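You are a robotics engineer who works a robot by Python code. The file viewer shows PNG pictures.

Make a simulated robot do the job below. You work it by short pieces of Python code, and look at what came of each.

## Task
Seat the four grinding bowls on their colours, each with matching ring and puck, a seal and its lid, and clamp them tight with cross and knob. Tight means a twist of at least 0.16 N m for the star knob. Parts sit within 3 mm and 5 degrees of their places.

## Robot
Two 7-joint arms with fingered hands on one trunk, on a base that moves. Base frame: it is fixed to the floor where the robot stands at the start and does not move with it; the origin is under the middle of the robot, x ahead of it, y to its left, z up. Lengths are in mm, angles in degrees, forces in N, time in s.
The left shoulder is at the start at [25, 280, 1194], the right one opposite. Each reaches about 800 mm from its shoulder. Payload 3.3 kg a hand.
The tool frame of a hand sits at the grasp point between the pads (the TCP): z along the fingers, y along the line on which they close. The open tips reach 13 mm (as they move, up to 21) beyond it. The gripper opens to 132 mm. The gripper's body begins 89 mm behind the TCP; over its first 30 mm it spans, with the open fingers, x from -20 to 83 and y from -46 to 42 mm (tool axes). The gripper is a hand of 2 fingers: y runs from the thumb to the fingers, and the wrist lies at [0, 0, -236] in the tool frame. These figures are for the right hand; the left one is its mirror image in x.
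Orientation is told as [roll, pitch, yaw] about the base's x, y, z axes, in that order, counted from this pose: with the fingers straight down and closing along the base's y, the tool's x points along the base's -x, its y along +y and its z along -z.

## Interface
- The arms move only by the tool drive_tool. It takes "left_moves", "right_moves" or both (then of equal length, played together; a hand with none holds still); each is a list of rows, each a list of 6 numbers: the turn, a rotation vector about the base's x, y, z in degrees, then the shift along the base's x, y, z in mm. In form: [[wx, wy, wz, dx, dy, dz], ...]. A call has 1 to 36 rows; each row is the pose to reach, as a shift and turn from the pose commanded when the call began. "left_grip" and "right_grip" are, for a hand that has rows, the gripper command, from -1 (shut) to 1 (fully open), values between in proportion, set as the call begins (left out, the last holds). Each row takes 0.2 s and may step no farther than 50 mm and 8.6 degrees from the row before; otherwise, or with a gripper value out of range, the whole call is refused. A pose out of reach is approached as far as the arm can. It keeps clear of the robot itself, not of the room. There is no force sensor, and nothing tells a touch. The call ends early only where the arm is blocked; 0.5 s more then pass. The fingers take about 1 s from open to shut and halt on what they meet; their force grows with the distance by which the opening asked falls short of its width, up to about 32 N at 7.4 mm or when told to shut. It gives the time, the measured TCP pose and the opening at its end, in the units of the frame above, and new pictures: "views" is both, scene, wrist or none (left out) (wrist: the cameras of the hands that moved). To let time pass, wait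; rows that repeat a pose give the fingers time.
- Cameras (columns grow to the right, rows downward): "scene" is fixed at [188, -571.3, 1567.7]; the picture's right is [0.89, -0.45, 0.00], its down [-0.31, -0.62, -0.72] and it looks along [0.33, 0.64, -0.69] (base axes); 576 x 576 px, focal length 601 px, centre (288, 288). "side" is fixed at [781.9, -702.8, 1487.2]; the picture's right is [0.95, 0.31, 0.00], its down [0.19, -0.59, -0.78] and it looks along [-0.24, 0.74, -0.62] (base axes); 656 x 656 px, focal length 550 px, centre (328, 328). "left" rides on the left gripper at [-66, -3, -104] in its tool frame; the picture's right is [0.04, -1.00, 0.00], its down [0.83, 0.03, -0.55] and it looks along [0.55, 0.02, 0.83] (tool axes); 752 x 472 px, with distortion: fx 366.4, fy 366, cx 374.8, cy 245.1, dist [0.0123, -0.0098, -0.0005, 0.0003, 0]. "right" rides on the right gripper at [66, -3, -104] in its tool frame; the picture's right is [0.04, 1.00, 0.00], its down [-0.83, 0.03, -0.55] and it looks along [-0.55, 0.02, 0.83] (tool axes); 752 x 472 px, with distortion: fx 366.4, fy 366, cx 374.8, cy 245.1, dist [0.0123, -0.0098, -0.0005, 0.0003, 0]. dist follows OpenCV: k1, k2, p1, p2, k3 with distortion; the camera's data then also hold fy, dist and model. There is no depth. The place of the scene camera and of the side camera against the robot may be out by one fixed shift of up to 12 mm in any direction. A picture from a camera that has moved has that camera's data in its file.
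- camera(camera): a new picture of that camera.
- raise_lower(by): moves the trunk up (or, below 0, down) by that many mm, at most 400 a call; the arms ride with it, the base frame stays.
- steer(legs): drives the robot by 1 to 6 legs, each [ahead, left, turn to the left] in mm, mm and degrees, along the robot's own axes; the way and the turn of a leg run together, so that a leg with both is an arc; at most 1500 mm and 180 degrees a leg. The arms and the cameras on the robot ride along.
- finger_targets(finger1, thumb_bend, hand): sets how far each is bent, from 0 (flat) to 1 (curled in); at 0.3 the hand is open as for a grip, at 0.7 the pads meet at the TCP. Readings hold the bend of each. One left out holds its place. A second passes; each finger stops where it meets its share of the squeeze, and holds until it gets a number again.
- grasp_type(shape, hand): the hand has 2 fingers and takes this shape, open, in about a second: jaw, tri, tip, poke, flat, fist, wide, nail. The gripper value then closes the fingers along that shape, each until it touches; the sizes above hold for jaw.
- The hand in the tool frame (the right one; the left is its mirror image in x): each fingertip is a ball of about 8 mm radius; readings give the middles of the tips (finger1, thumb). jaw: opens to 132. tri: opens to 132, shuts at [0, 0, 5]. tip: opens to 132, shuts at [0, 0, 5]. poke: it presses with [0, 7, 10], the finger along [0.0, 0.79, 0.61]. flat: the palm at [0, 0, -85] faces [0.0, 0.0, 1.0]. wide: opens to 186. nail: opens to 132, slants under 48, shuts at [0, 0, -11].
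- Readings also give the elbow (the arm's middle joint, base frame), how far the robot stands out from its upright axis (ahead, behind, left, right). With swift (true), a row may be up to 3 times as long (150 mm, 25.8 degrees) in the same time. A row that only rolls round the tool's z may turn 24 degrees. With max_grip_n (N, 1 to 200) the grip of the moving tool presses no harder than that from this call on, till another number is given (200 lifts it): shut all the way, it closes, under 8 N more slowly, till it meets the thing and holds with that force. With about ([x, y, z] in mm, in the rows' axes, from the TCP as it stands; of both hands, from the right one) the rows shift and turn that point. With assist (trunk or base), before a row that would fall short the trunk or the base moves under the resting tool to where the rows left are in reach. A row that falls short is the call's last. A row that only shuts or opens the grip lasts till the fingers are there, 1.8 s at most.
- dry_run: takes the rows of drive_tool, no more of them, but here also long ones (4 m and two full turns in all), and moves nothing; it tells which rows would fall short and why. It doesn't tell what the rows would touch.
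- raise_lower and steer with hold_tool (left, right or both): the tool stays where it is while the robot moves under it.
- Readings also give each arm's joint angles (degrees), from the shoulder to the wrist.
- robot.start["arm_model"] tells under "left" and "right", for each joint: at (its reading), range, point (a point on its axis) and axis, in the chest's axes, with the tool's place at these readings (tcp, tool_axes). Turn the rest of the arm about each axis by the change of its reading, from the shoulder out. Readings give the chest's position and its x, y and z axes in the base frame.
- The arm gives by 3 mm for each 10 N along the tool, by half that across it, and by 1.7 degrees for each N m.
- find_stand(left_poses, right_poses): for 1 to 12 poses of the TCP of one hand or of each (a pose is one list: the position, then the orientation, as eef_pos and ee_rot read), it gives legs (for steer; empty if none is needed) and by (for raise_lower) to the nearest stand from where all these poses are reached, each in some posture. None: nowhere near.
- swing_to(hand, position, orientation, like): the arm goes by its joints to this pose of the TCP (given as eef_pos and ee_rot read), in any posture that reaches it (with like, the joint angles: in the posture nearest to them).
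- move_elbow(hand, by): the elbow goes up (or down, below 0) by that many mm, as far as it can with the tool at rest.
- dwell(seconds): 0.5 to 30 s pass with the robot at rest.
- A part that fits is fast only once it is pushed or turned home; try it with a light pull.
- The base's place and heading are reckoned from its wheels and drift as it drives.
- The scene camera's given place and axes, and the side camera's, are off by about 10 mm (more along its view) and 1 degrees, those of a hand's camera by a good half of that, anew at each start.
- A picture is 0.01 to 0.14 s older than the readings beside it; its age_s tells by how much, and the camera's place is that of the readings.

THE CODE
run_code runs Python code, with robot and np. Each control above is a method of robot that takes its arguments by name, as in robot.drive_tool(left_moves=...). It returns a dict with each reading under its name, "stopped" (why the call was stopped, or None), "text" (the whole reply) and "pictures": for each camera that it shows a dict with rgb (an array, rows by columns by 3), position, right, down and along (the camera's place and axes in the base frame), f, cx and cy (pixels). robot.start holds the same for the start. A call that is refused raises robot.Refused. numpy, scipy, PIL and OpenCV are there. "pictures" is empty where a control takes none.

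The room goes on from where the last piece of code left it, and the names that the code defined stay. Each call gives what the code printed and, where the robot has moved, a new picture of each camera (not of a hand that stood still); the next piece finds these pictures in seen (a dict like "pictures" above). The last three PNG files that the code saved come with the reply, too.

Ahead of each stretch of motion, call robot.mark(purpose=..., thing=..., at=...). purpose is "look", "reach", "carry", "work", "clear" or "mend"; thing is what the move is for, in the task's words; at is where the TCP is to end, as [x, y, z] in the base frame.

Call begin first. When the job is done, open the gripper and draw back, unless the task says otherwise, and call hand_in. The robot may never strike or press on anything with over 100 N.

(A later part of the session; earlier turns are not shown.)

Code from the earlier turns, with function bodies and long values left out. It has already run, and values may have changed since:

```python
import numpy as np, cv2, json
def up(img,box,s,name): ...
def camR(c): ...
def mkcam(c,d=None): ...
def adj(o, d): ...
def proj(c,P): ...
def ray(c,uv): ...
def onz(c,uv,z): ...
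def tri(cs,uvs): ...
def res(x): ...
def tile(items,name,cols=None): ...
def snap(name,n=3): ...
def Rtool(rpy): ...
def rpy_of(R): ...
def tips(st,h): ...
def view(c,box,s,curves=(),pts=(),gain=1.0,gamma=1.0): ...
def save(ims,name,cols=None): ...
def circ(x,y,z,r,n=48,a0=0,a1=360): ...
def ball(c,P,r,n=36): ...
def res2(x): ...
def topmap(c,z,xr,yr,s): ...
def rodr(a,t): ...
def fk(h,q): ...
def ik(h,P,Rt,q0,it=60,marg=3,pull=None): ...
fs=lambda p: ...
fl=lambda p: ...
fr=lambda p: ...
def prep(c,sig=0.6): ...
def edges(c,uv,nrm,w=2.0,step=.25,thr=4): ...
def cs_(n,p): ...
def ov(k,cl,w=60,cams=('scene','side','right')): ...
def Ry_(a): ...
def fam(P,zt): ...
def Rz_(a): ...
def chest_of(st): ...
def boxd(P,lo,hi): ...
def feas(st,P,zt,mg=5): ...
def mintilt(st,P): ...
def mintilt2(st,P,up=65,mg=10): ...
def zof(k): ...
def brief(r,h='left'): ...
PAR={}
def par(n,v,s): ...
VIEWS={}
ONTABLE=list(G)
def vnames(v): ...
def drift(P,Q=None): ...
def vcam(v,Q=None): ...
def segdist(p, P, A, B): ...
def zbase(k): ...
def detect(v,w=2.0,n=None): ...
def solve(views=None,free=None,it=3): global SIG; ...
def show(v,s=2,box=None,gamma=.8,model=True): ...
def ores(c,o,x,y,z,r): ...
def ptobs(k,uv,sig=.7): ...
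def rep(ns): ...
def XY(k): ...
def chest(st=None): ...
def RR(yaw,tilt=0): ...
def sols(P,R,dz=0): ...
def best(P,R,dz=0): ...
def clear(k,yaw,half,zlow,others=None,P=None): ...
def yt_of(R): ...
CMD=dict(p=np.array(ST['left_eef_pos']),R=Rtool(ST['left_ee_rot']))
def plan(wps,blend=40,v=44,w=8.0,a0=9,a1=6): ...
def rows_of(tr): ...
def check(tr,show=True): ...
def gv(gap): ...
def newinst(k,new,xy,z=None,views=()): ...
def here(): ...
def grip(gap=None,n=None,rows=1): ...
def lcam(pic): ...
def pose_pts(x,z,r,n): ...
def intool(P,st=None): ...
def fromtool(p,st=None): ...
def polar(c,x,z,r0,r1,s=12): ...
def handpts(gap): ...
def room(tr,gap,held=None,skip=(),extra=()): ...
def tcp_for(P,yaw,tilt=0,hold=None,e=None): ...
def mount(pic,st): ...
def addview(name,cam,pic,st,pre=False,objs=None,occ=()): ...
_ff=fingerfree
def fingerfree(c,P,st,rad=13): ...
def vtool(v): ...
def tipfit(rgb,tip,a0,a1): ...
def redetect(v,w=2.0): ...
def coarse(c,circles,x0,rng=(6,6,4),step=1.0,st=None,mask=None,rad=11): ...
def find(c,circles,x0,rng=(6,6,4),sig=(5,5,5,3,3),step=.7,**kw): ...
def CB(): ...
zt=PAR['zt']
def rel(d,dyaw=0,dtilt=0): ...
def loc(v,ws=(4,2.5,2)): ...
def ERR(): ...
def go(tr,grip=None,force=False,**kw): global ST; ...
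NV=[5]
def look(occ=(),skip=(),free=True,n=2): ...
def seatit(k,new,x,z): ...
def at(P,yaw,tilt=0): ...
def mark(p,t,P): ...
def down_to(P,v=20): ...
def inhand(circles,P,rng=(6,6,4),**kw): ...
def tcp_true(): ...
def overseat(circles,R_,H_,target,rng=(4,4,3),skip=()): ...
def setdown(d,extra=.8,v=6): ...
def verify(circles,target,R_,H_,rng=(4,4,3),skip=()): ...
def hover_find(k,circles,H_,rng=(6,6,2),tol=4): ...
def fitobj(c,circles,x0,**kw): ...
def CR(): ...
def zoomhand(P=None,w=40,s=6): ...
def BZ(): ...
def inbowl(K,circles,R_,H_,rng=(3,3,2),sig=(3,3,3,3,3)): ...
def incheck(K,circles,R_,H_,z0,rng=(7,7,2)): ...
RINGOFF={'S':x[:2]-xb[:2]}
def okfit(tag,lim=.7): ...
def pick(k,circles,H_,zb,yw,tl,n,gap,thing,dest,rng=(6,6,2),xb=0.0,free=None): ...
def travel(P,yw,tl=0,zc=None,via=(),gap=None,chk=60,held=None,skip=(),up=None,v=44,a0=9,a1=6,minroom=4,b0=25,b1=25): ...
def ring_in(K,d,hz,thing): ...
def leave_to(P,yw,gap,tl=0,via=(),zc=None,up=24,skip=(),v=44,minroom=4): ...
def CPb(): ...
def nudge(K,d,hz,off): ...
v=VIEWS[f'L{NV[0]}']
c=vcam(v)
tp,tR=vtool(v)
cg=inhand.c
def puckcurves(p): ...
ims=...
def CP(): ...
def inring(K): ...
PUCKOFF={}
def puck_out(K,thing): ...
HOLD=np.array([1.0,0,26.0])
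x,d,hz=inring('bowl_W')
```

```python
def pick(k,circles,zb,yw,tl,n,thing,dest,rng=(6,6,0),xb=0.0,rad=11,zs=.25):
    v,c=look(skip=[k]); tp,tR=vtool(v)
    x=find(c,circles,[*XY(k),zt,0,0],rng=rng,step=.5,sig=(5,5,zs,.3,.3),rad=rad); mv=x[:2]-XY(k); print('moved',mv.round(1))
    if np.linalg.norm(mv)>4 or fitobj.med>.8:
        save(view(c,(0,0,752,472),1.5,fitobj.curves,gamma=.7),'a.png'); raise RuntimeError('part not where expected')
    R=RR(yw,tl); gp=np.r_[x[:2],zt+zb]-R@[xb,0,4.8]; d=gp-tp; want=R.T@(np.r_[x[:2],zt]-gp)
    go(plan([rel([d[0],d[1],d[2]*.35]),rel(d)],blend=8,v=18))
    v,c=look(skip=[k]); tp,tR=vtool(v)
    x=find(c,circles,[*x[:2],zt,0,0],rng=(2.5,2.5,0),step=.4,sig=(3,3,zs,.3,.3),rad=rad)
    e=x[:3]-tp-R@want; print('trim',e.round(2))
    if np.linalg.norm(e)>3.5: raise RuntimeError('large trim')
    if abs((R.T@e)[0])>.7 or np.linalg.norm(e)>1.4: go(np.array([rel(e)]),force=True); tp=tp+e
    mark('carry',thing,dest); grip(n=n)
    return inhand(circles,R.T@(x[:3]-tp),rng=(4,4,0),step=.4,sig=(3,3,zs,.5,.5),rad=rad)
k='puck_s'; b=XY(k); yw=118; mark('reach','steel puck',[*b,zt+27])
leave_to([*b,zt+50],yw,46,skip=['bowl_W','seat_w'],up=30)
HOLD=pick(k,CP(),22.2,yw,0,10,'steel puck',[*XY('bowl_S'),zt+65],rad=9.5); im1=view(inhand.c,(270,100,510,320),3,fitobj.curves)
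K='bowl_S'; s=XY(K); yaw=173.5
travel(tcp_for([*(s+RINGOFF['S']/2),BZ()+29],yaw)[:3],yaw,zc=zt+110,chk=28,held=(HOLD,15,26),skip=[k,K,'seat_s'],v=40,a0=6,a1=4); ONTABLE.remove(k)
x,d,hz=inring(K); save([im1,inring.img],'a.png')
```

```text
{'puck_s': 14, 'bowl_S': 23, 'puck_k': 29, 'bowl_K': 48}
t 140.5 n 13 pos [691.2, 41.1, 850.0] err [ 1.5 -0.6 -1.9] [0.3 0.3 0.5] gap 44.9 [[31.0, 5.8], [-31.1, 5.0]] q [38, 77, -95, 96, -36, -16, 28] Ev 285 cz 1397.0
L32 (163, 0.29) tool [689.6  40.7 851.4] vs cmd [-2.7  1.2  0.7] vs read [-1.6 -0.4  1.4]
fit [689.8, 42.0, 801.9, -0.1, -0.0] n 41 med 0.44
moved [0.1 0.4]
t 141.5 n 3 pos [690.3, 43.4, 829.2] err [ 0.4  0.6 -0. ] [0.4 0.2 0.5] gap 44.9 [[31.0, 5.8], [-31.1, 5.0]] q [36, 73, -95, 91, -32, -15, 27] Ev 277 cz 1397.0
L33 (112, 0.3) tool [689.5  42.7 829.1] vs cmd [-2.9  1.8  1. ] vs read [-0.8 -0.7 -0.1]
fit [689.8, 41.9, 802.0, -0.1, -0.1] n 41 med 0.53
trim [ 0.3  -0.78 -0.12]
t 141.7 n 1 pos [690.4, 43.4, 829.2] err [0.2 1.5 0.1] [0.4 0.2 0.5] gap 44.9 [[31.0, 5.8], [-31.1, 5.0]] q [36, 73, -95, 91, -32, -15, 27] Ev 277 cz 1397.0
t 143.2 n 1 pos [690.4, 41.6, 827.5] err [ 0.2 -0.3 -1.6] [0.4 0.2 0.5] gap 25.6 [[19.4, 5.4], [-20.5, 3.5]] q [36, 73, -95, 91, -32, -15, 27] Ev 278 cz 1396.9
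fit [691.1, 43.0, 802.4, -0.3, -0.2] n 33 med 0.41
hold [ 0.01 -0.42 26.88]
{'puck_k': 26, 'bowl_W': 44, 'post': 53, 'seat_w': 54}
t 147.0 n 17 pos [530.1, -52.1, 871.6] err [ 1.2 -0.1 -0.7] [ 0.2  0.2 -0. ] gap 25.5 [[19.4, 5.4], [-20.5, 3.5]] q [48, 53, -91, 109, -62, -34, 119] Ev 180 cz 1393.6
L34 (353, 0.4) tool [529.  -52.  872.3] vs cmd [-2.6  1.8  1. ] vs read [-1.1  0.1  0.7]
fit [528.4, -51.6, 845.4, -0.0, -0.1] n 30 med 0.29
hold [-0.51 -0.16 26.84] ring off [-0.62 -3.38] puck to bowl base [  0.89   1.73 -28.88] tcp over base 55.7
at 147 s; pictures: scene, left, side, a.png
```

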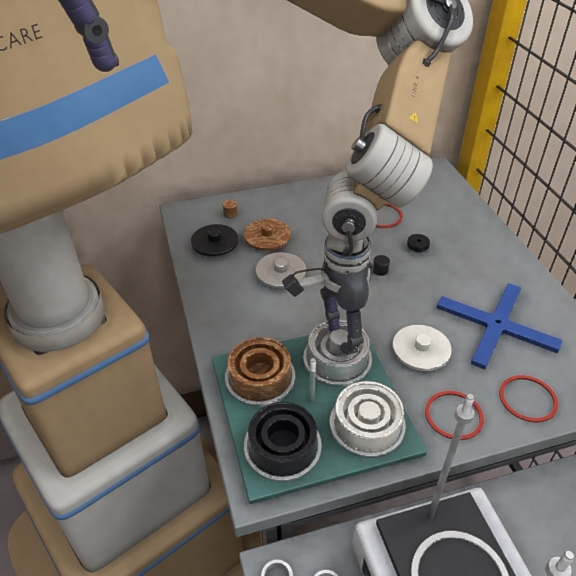

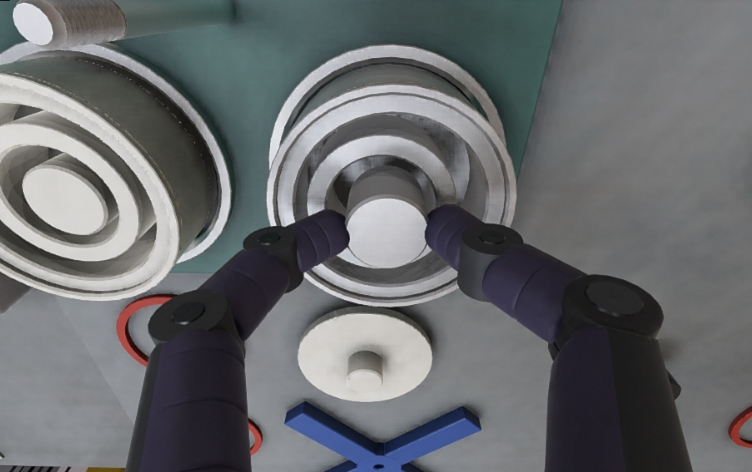

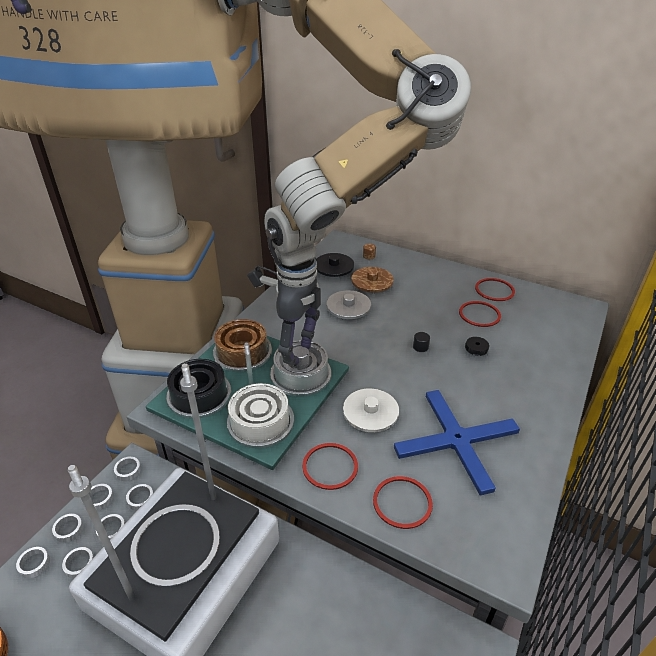

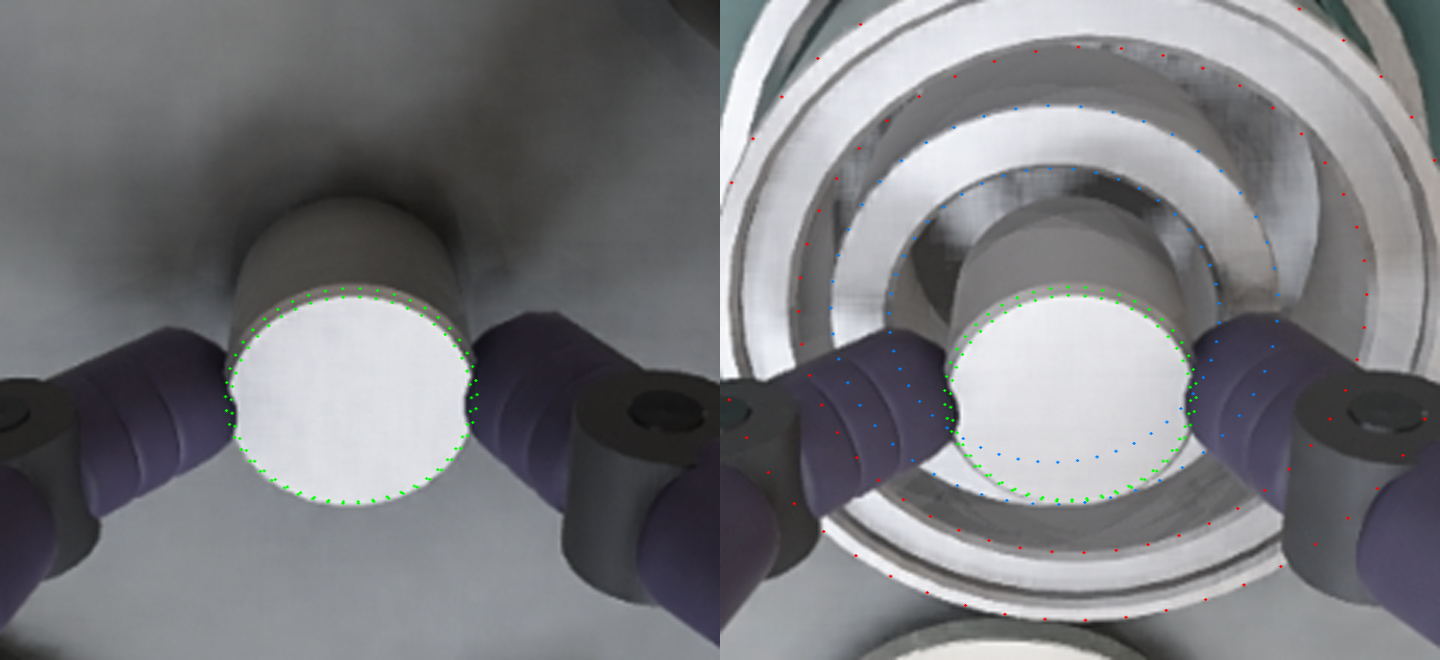

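```python
mark('mend','steel ring',CMD['p']+[0,0,-5])
nudge('bowl_S',d,hz,np.array([-.5,-3.3])); RINGOFF['S']=np.zeros(2)
x,d,hz=inring('bowl_S'); assert np.linalg.norm(RINGOFF['S'])<1.8
if np.linalg.norm(d[:2])>.9: mark('carry','steel puck',CMD['p']); go(np.array([rel([d[0],d[1],0])]),force=True)
im1=puck_out('bowl_S','steel puck'); save(im1,'a.png'); assert np.linalg.norm(PUCKOFF['S'])<2.6
k='puck_k'; b=XY(k); yw=100; mark('reach','nitride puck',[*b,zt+27])
leave_to([*b,zt+50],yw,46,skip=['bowl_S','seat_s'],up=26)
HOLD=pick(k,CP(),22.2,yw,0,10,'nitride puck',[*XY('bowl_K'),zt+65],rad=9.5)
K='bowl_K'; s=XY(K); yaw=35
travel(tcp_for([*s,BZ()+29],yaw)[:3],yaw,zc=zt+112,via=[[400,-20,zt+116,48,0]],chk=28,held=(HOLD,15,26),skip=[k,K,'seat_k'],v=40,a0=6,a1=4); ONTABLE.remove(k)
x,d,hz=inring(K); save([im1,inring.img],'a.png')
```

```text
t 148.7 n 7 pos [529.2, -49.7, 866.5] err [-0.7  0.7  0.1] [ 0.2  0.2 -0. ] gap 25.5 [[19.4, 5.4], [-20.5, 3.5]] q [47, 53, -91, 108, -61, -34, 117] Ev 181 cz 1393.6
L35 (337, 0.38) tool [529.7 -50.4 866.4] vs cmd [-2.8  1.7  1.1] vs read [ 0.5 -0.7 -0.1]
fit [529.1, -49.9, 839.6, -0.0, -0.1] n 30 med 0.16
hold [-0.55 -0.23 26.85] ring off [-0.01 -0.72] puck to bowl base [  0.19   0.06 -23.02] tcp over base 49.9
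t 149.7 n 1 pos [529.3, -49.7, 866.9] err [-0.4  0.7  0.6] [ 0.2  0.2 -0. ] gap 37.3 [[27.4, 5.4], [-27.2, 3.5]] q [47, 53, -91, 108, -61, -34, 117] Ev 181 cz 1393.6
L36 (332, 0.34) tool [529.7 -50.4 866.8] vs cmd [-2.7  1.6  1.4] vs read [ 0.4 -0.7 -0.1]
fit [530.6, -48.5, 825.9, -0.0, -0.1] n 42 med 0.49
RING [ 0.07 -0.81] PUCK [1.34 1.43]
{'puck_k': 14, 'bowl_W': 39, 'knob': 49, 'seat_w': 51}
t 153.4 n 16 pos [711.5, 105.4, 851.4] err [ 0.3  0.  -0.5] [0.2 0.3 0.2] gap 45.5 [[31.2, 5.7], [-31.5, 5.1]] q [33, 84, -100, 98, -24, -12, 4] Ev 316 cz 1393.0
L37 (75, 0.27) tool [711.2 104.6 851.7] vs cmd [-2.7  0.9  1. ] vs read [-0.3 -0.8  0.3]
fit [711.6, 105.2, 802.0, -0.1, -0.0] n 33 med 0.5
moved [ 0.5 -0.2]
t 154.4 n 3 pos [712.6, 106.6, 828.9] err [ 1.   0.9 -0.1] [0.2 0.3 0.2] gap 45.5 [[31.2, 5.7], [-31.5, 5.1]] q [33, 79, -104, 92, -20, -11, 4] Ev 305 cz 1396.5
L38 (26, 0.06) tool [711.8 105.6 829.5] vs cmd [-2.5  1.3  1.5] vs read [-0.8 -1.   0.6]
fit [711.3, 105.5, 802.0, -0.1, -0.0] n 30 med 0.39
trim [-0.48 -0.1  -0.46]
t 155.7 n 1 pos [712.7, 106.4, 828.8] err [ 1.   0.8 -0.4] [0.3 0.2 0.2] gap 27.4 [[19.2, 4.6], [-21.6, 3.7]] q [33, 79, -104, 92, -20, -11, 4] Ev 305 cz 1396.5
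fit [715.2, 107.4, 800.0, 0.0, 0.0] n 15 med 0.27
hold [-0.4  -1.86 27.45]
{'bowl_A': 32, 'post': 33, 'bowl_S': 36, 'knob': 48}
t 160.5 n 22 pos [385.0, -148.8, 873.1] err [ 1.4 -0.2  0.2] [-0.   0.2  0.3] gap 27.4 [[19.2, 4.6], [-21.6, 3.7]] q [68, 16, -114, 90, -60, -21, 6] Ev 14 cz 1396.2
L39 (230, 0.57) tool [ 384.7 -147.8  873.1] vs cmd [-1.6  2.1  1.5] vs read [-0.3  1.   0. ]
fit [384.6, -148.9, 845.7, -0.0, 0.0] n 19 med 0.44
hold [ 0.62 -0.72 27.43] ring off [ 0.3 -0.1] puck to bowl base [  1.23  -0.86 -28.82] tcp over base 56.2
at 161 s; pictures: scene, left, side, a.png
```

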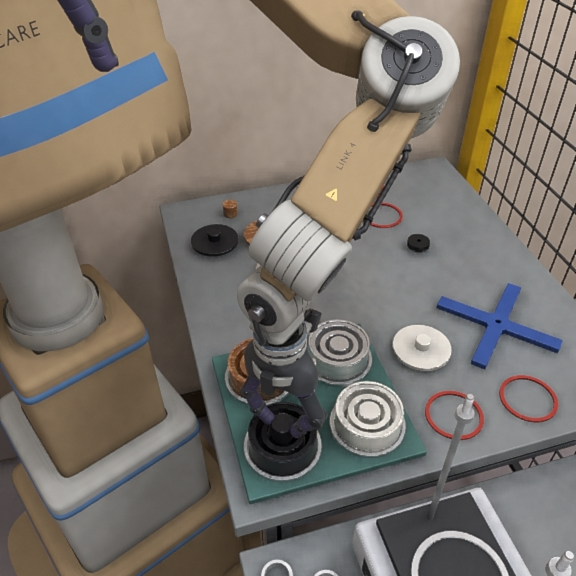

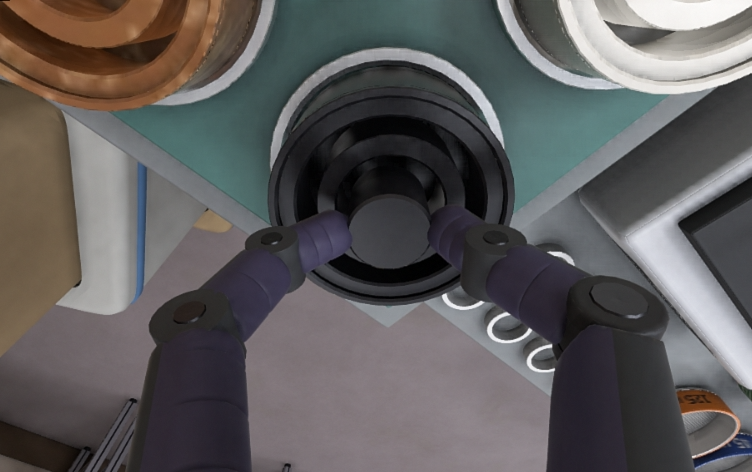

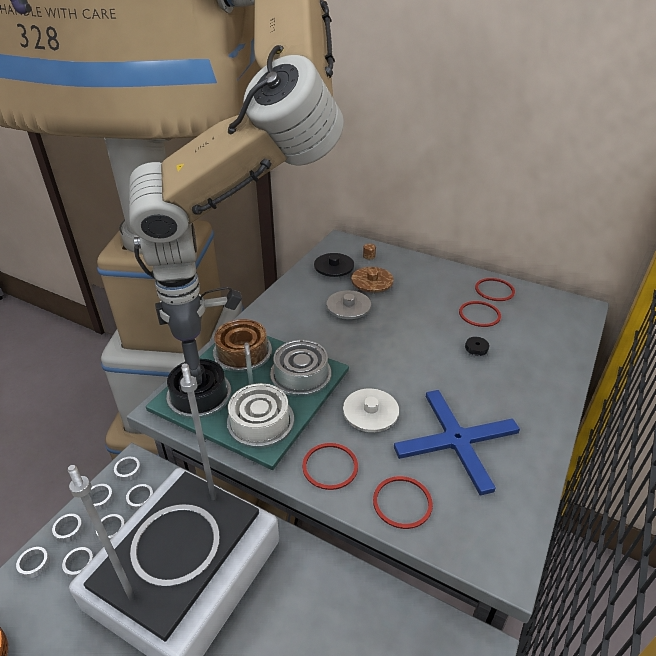

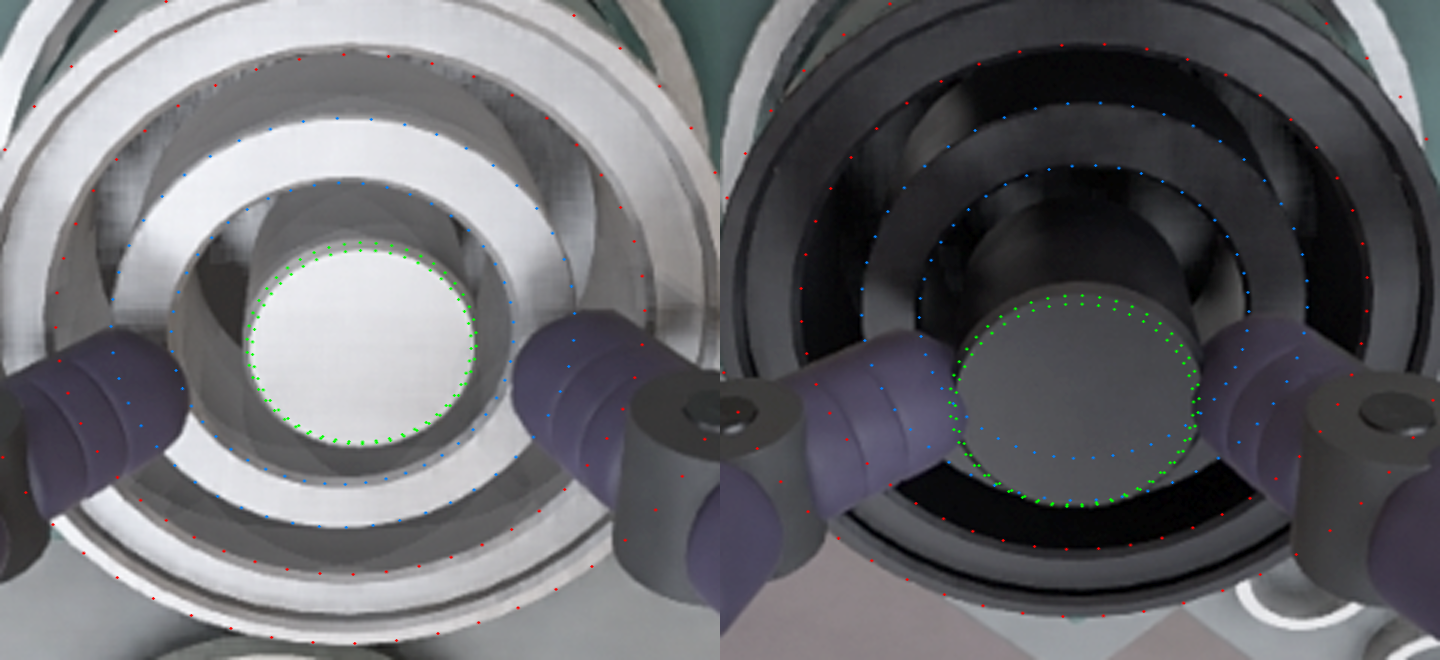

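```python
go(plan([rel([.15,-.4,49.8-hz])],v=4,a0=2,a1=1.5))
im1=puck_out('bowl_K','nitride puck'); save(im1,'a.png'); assert np.linalg.norm(PUCKOFF['K'])<2.6
k='puck_a'; b=XY(k); yw=10; print(best([*b,zt+27],RR(yw)),best([*b,zt+90],RR(yw)))
mark('reach','agate puck',[*b,zt+27])
leave_to([*b,zt+50],yw,46,via=[[400,-30,zt+100,25,0],[540,170,zt+90,15,0]],skip=['bowl_K','seat_k'],up=30,zc=zt+75)
```

```text
t 161.3 n 3 pos [386.8, -150.0, 867.1] err [ 2.7 -1.1  0.5] [-0.   0.2  0.3] gap 27.4 [[19.2, 4.6], [-21.6, 3.7]] q [68, 16, -114, 89, -59, -21, 5] Ev 12 cz 1396.2
t 162.5 n 1 pos [386.7, -150.0, 867.5] err [ 2.6 -1.1  0.9] [-0.   0.2  0.3] gap 38.6 [[27.8, 5.6], [-26.6, 3.5]] q [68, 16, -114, 89, -59, -21, 5] Ev 12 cz 1396.3
L40 (222, 0.44) tool [ 385.8 -148.6  867.2] vs cmd [-0.7  1.8  2. ] vs read [-0.9  1.4 -0.3]
fit [385.7, -149.5, 825.7, -0.1, 0.1] n 41 med 0.51
RING [ 0.75 -0.23] PUCK [0.6  0.43]
{'q': [-27.0, 61.0, -109.0, 91.0, 50.0, -26.0, -107.0], 'mg': 34, 'q7': (-123, -95), 'Ev': 456} {'q': [-36.0, 69.0, -106.0, 105.0, 59.0, -25.0, -119.0], 'mg': 25, 'q7': (-123, -114), 'Ev': 431}
{'puck_a': 14, 'wall': 24, 'post': 27, 'bowl_A': 28}
t 167.6 n 20 pos [534.4, 390.8, 850.8] err [-0.6 -0.8 -1.1] [ 0.3  0.1 -0. ] gap 45.9 [[31.5, 4.7], [-30.4, 4.9]] q [-21, 62, -122, 96, 58, -30, -109] Ev 391 cz 1397.6
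at 168 s; pictures: scene, left, side, a.png
```

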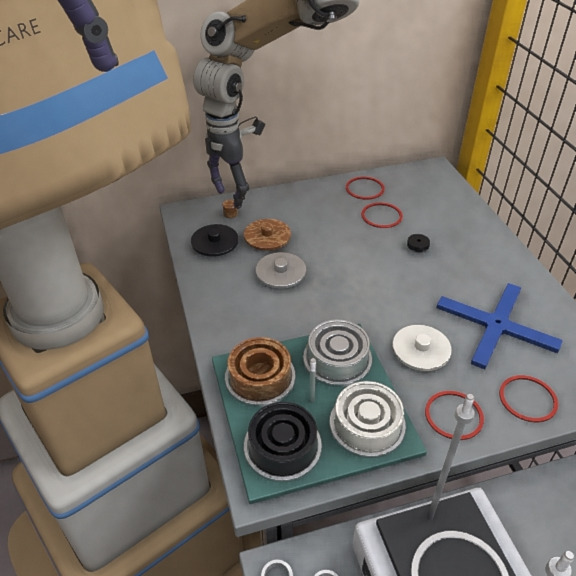

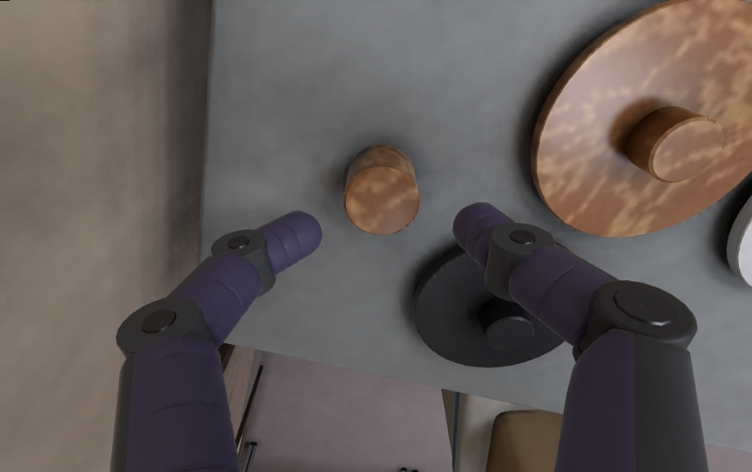

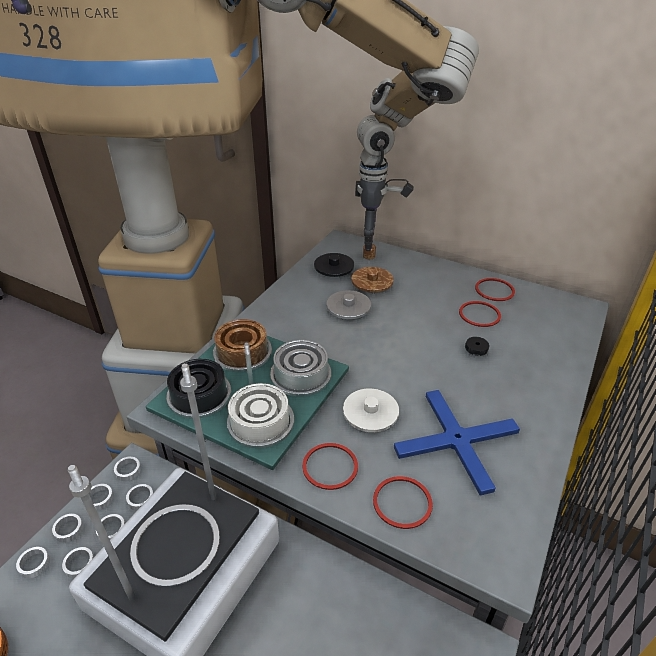

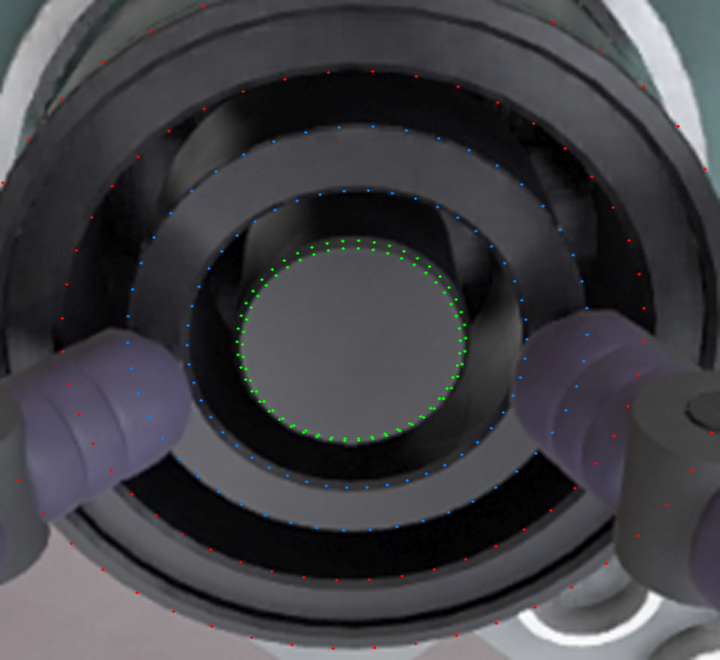

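```python
HOLD=pick(k,CP(),22.2,yw,0,10,'agate puck',[*XY('bowl_A'),zt+65],rad=9.5); im1=view(inhand.c,(270,100,510,320),3,fitobj.curves)
K='bowl_A'; s=XY(K); yaw=45
travel(tcp_for([*s,BZ()+29],yaw)[:3],yaw,zc=zt+104,up=zt+80,via=[[530,150,zt+90,25,0],[470,30,zt+104,38,0]],chk=28,held=(HOLD,15,26),skip=[k,K,'seat_a'],v=40,a0=6,a1=4,b1=16); ONTABLE.remove(k)
x,d,hz=inring(K); save([im1,inring.img],'a.png')
```

```text
L41 (148, 0.58) tool [533.9 391.1 851.2] vs cmd [-3.   1.   0.8] vs read [-0.5  0.3  0.4]
fit [534.4, 392.3, 802.0, -0.0, 0.1] n 32 med 0.52
moved [-0.6  0.7]
t 168.7 n 3 pos [536.0, 392.3, 828.2] err [ 0.5 -0.5 -1.3] [ 0.3  0.1 -0. ] gap 45.9 [[31.5, 4.7], [-30.4, 4.9]] q [-20, 60, -120, 91, 54, -29, -104] Ev 391 cz 1397.6
L42 (104, 0.96) tool [535.  391.1 829. ] vs cmd [-2.4 -0.2  0.9] vs read [-1.  -1.2  0.8]
fit [534.6, 392.4, 801.9, -0.0, 0.1] n 37 med 0.6
trim [-0.39  1.36 -0.09]
t 169.2 n 1 pos [535.5, 392.1, 829.7] err [ 0.4 -1.7  0.4] [ 0.3  0.1 -0. ] gap 45.9 [[31.5, 4.7], [-30.4, 4.9]] q [-20, 60, -121, 91, 54, -29, -105] Ev 391 cz 1397.6
t 170.5 n 1 pos [535.5, 392.1, 829.5] err [ 0.4 -1.7  0.2] [ 0.3  0.1 -0. ] gap 26.0 [[20.2, 4.8], [-21.5, 4.7]] q [-20, 60, -121, 91, 54, -29, -104] Ev 391 cz 1397.6
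fit [535.0, 393.8, 803.3, -0.1, 0.1] n 31 med 0.4
hold [-0.21 -0.41 26.96]
{'wall': 21, 'lid_k': 32, 'lid_a': 33, 'post': 34}
t 175.9 n 21 pos [407.2, -29.3, 871.8] err [ 0.1 -0.6 -0.6] [0.2 0.1 0.2] gap 25.5 [[20.0, 4.6], [-20.0, 3.8]] q [58, 28, -112, 114, -65, -41, 26] Ev 68 cz 1394.1
L43 (297, 0.59) tool [407.2 -28.4 871.7] vs cmd [-1.9  1.5  0.6] vs read [-0.   0.9 -0.1]
fit [406.8, -28.5, 844.8, -0.1, 0.1] n 27 med 0.34
hold [ 0.32  0.07 26.93] ring off [0.95 0.04] puck to bowl base [  0.24  -0.03 -28.13] tcp over base 55.1
at 176 s; pictures: scene, left, side, a.png
```

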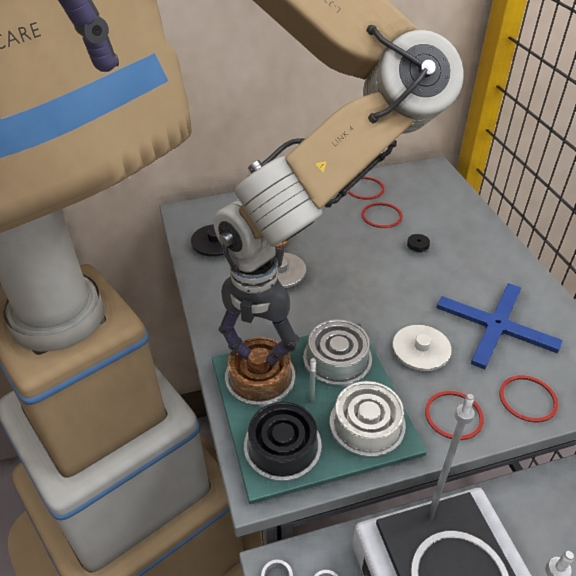

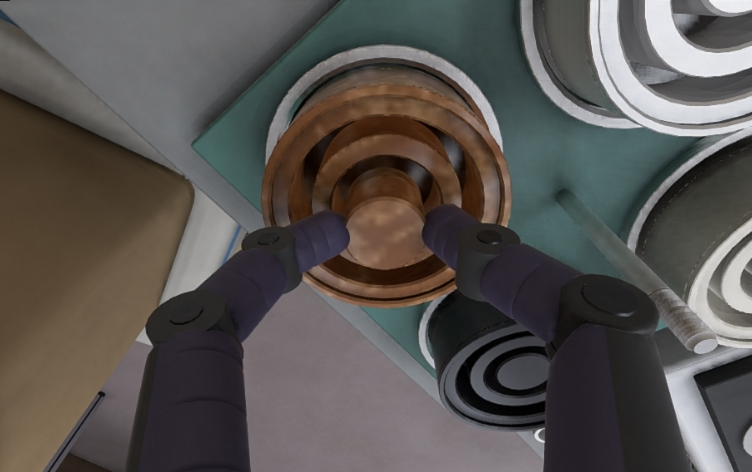

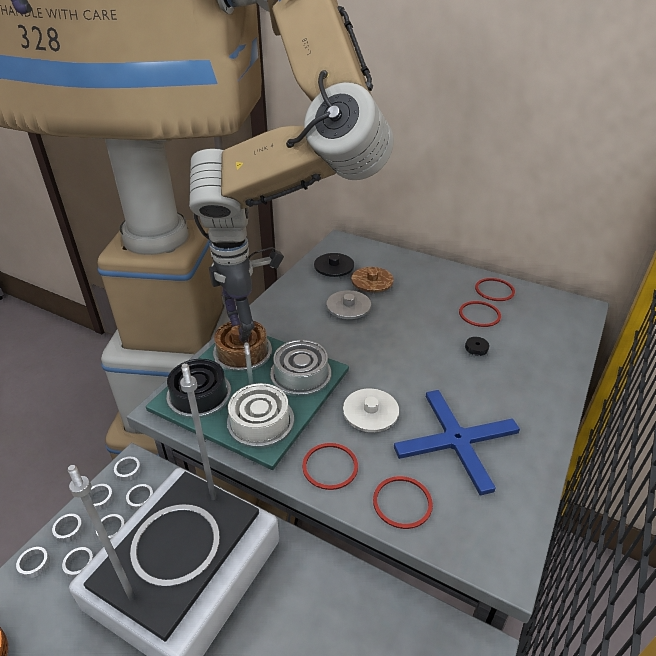

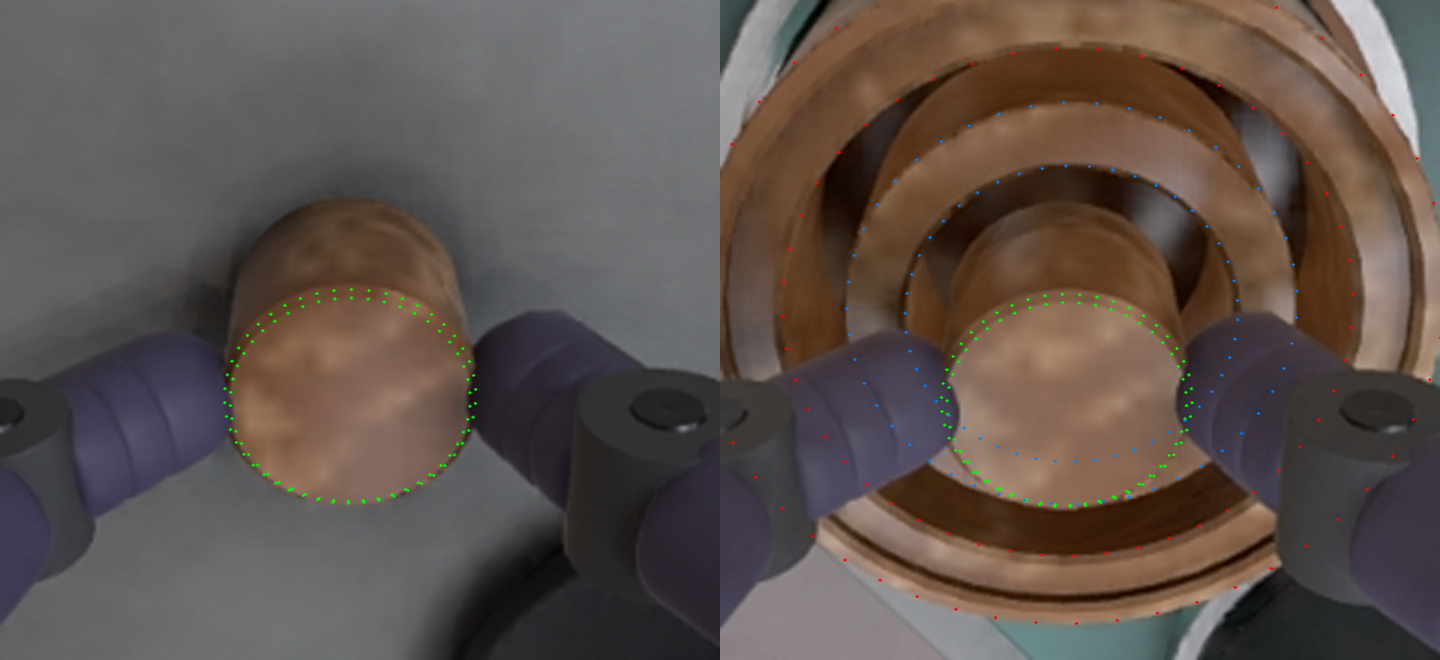

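```python
dd=np.array([d[0]+.3,d[1],49.8-hz])+CMD['R']@[0,.7,0]
go(plan([rel(dd)],v=4,a0=2,a1=1.5))
im1=puck_out('bowl_A','agate puck'); save(im1,'a.png'); assert np.linalg.norm(PUCKOFF['A'])<2.6
RM=(PAR['sR']+PAR['sI'])/2
k='seal3'; b=XY(k); yw=100; gp=np.r_[b,zt]+RR(yw)@[0,RM,0]
mark('reach','seal for the agate bowl',gp)
h=here(); tr=plan([[*h[:2],h[2]+26,*h[3:]],[560,90,zt+95,65,0]],blend=16,a1=8)
print(room(tr[1:],40,skip=['bowl_A','seat_a'])); go(tr)
r=robot.grasp_type(shape='nail',hand='left'); ST=r; brief(r)
tr=plan([at(gp+[-20,-10,70],yw),at(gp+[0,0,26],yw)],blend=35,v=32)
go(tr,grip=gv(18),max_grip_n=5)
```

```text
t 176.8 n 3 pos [407.6, -27.9, 866.7] err [ 0.5  0.5 -0.2] [0.2 0.1 0.2] gap 25.5 [[20.0, 4.6], [-20.0, 3.8]] q [57, 28, -113, 113, -64, -41, 24] Ev 74 cz 1394.1
t 177.8 n 1 pos [407.7, -28.4, 866.9] err [ 0.6 -0.  -0. ] [0.2 0.1 0.2] gap 38.1 [[27.3, 4.8], [-28.8, 4.2]] q [58, 28, -112, 113, -64, -41, 24] Ev 74 cz 1394.1
L44 (298, 0.59) tool [406.8 -27.8 867.2] vs cmd [-2.2  1.7  1.4] vs read [-0.9  0.6  0.3]
fit [406.7, -27.2, 825.9, -0.1, 0.1] n 41 med 0.59
RING [ 0.67 -0.01] PUCK [-0.56  1.4 ]
{'bowl_S': 28, 'post': 32, 'bowl_K': 55, 'seat_s': 56}
t 180.3 n 10 pos [558.3, 92.3, 898.5] err [0.7 1.3 0.7] [ 0.2  0.  -0.2] gap 37.7 [[27.3, 4.8], [-27.4, 5.0]] q [49, 76, -116, 129, -34, -44, -6] Ev 278 cz 1395.1
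t 181.2 stop None pos [558.1, 92.3, 898.4] rot [0.1, -0.2, 64.8] gap 124.9 q [49.1, 76.3, -115.9, 129.2, -33.9, -43.8, -6.0] tips [[0.2, 73.0, 6.2], [0.2, -73.2, 4.7]]
t 184.3 n 13 pos [769.2, 240.9, 827.8] err [ 0.7  1.3 -0.1] [-0.   0.2  0.1] gap 17.8 [[14.7, -11.5], [-17.7, -12.1]] q [26, 81, -128, 77, 11, 4, 4] Ev 332 cz 1395.4
at 184 s; pictures: scene, left, side, a.png
```

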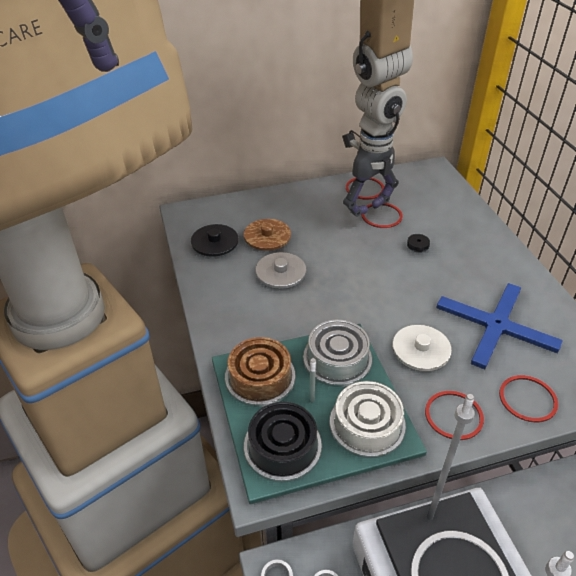

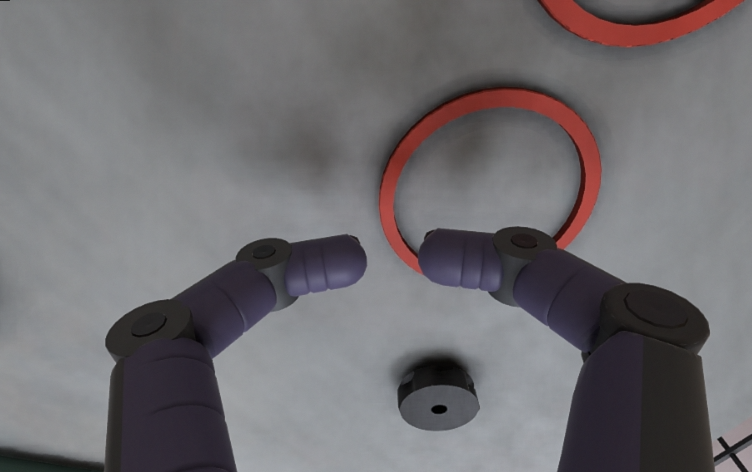

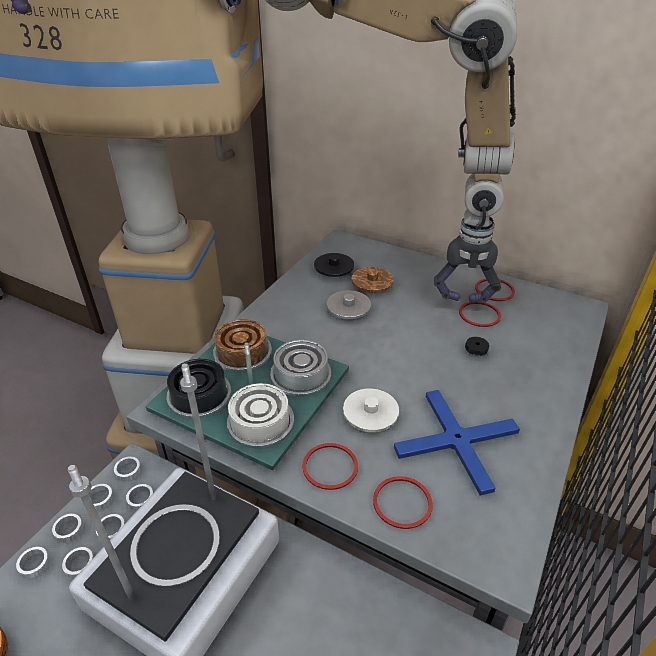

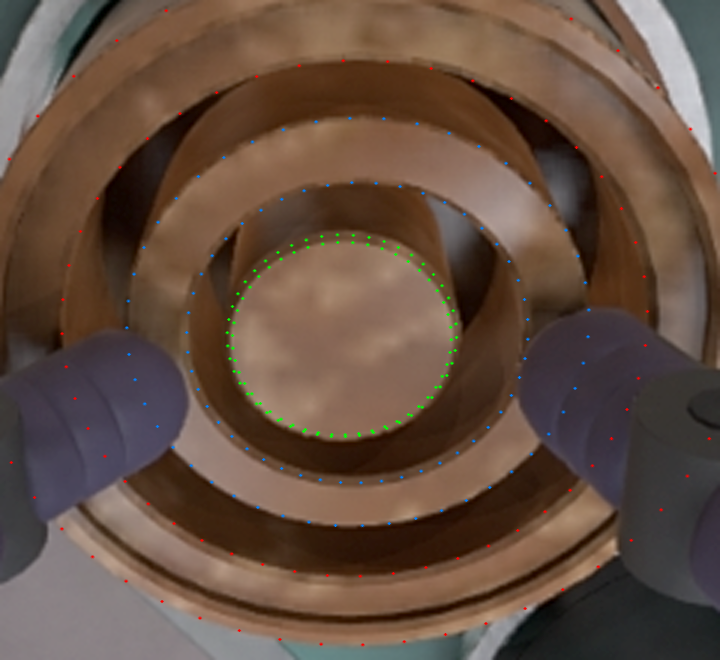

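```python
def CS(h=None):
    h=h or PAR['sH']; return [(h,PAR['sR'],1),(0,PAR['sR'],-1),(0,PAR['sI'],1),(h,PAR['sI'],-1)]
_ff0=_ff
def _ff(c,P,st,rad=13):
    if st.get('left_shape')!='nail' or st['left_fingertips'][0][2]>-5: return _ff0(c,P,st,rad)
    ok=np.ones(len(P),bool); R=Rtool(st['left_ee_rot']);p=np.array(st['left_eef_pos'])
    for t in st['left_fingertips']:
        t=np.array(t); s=np.sign(t[1]); ch=[t,t+[0,s*20,-5],t+[0,s*40,-30],np.array([0,s*30,-88.])]
        for A,B,rr in zip(ch[:-1],ch[1:],(rad,rad+3,rad+3)): ok&=segdist(c['p'],P,p+R@A,p+R@B)>rr
    return ok
v,c=look(n=3); tp,tR=vtool(v)
x=find(c,CS(),[*XY('seal3'),zt,0,0],rng=(3,3,0),sig=(3,3,.3,.2,.2))
ims=[view(c,(270,70,620,320),4,[circ(*x[:2],zt+PAR['sH'],PAR['sR']),circ(*x[:2],zt+PAR['sH'],PAR['sI'])]+[(circ(*x[:2],zt,r_),(0,128,255)) for r_ in(PAR['sR'],PAR['sI'])]+[(ball(c,tp+tR@t,8),(255,255,0)) for t in ST['left_fingertips']],gamma=.7)]
save(ims,'a.png'); save(zoomhand(tcp_true()+[0,0,25],w=32,s=9),'b.png'); print(PAR['sH'],PAR['sR'],PAR['sI'])
```

```text
L45 (98, 0.73) tool [767.9 240.2 827.3] vs cmd [-3.   1.7  0.3] vs read [-1.3 -0.7 -0.5]
fit [806.5, 246.6, 802.0, 0.0, 0.0] n 105 med 0.29
2.766568563292443 41.692474903906835 35.64564083017053
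at 184 s; pictures: a.png, b.png
```

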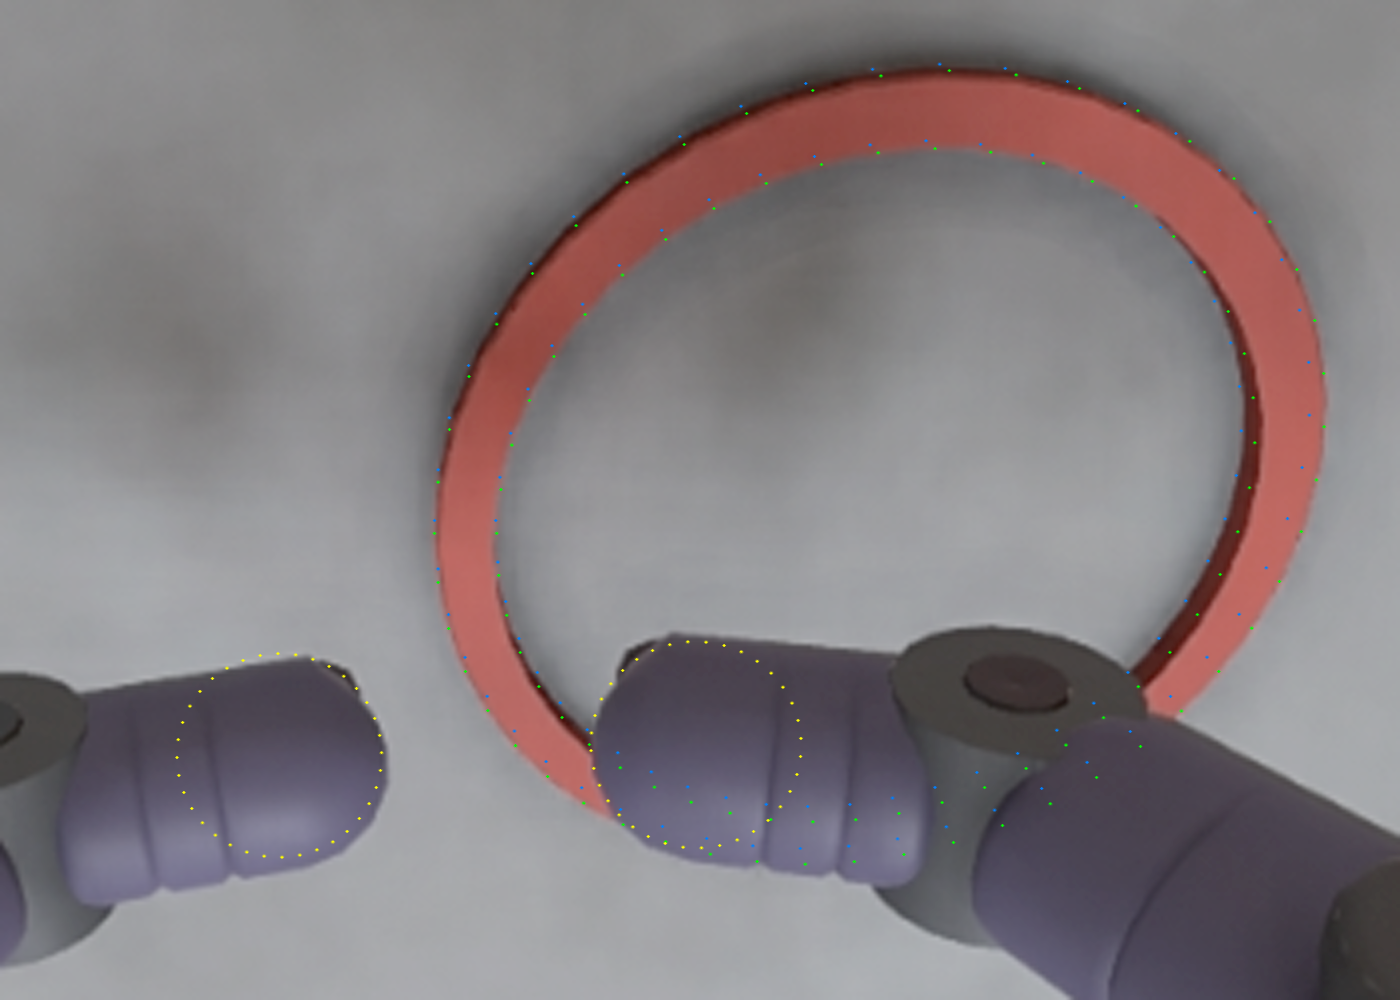

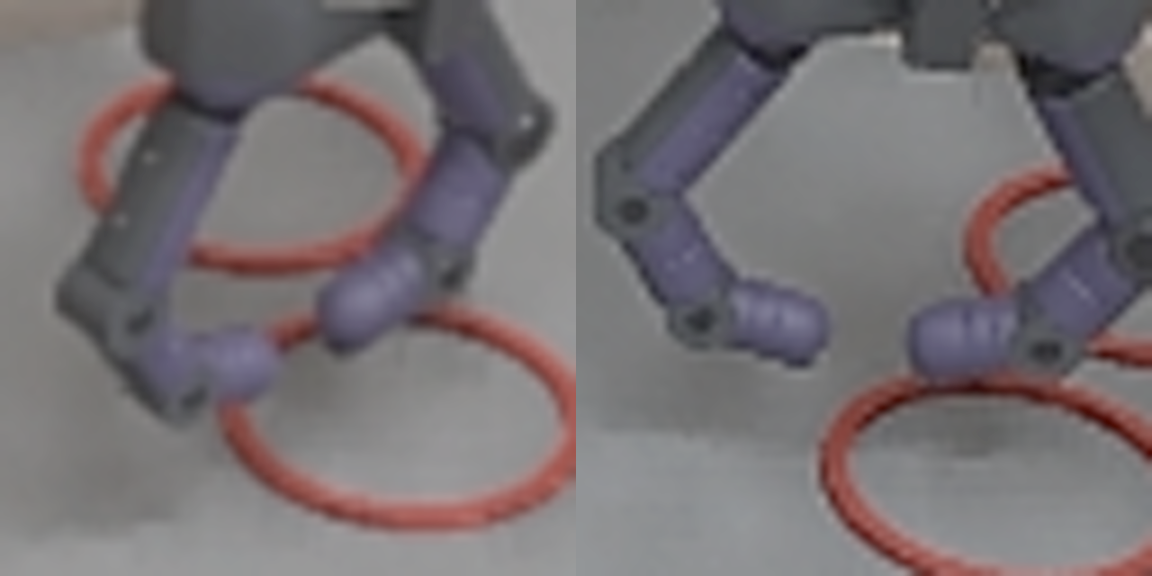

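```python
R=RR(yw); gp=np.r_[x[:2],zt-4.6]+R@[0,RM+.8,0]; d=gp-tp; print(d)
mark('reach','seal for the agate bowl',gp)
go(plan([rel([d[0],d[1],d[2]*.4]),rel(d)],blend=8,v=12,a1=2))
v,c=look(skip=['seal3'],free=False); tp,tR=vtool(v)
x=find(c,CS(),[*x[:2],zt,0,0],rng=(3,3,0),sig=(3,3,.6,.2,.2)); hg=tR.T@(x[:3]-tp); print('seal in tool',hg.round(2))
ims=[view(c,(270,110,670,370),2.2,fitobj.curves,gamma=.7)]
assert abs(hg[0])<2 and abs(hg[1]+RM+.8)<3
mark('carry','seal for the agate bowl',[*XY('bowl_A'),zt+55]); grip(n=5)
c=lcam(snap('left',2)); ims.append(view(c,(270,110,670,370),2.2,gamma=.7)); save(ims,'a.png')
```

```text
[ -0.25832776  -0.51805094 -30.00242463]
t 185.7 n 6 pos [767.7, 241.4, 798.7] err [-0.6  2.2  0.9] [-0.   0.1  0.1] gap 17.9 [[17.1, -11.5], [-18.1, -11.2]] q [18, 74, -122, 69, 13, 6, 8] Ev 323 cz 1397.2
L46 None tool [768.3 240.9 798.7] vs cmd [-2.3  2.8  1.7] vs read [ 0.6 -0.5 -0. ]
fit [807.3, 247.3, 801.6, 0.1, 0.0] n 134 med 0.3
seal in tool [  0.43 -39.45  -2.92]
t 187.0 n 1 pos [767.7, 241.4, 798.6] err [-0.6  2.2  0.8] [-0.   0.1  0.1] gap 0.1 [[7.0, -11.2], [-8.7, -10.6]] q [18, 74, -122, 69, 13, 6, 8] Ev 323 cz 1397.2
at 187 s; pictures: scene, left, side, a.png
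```

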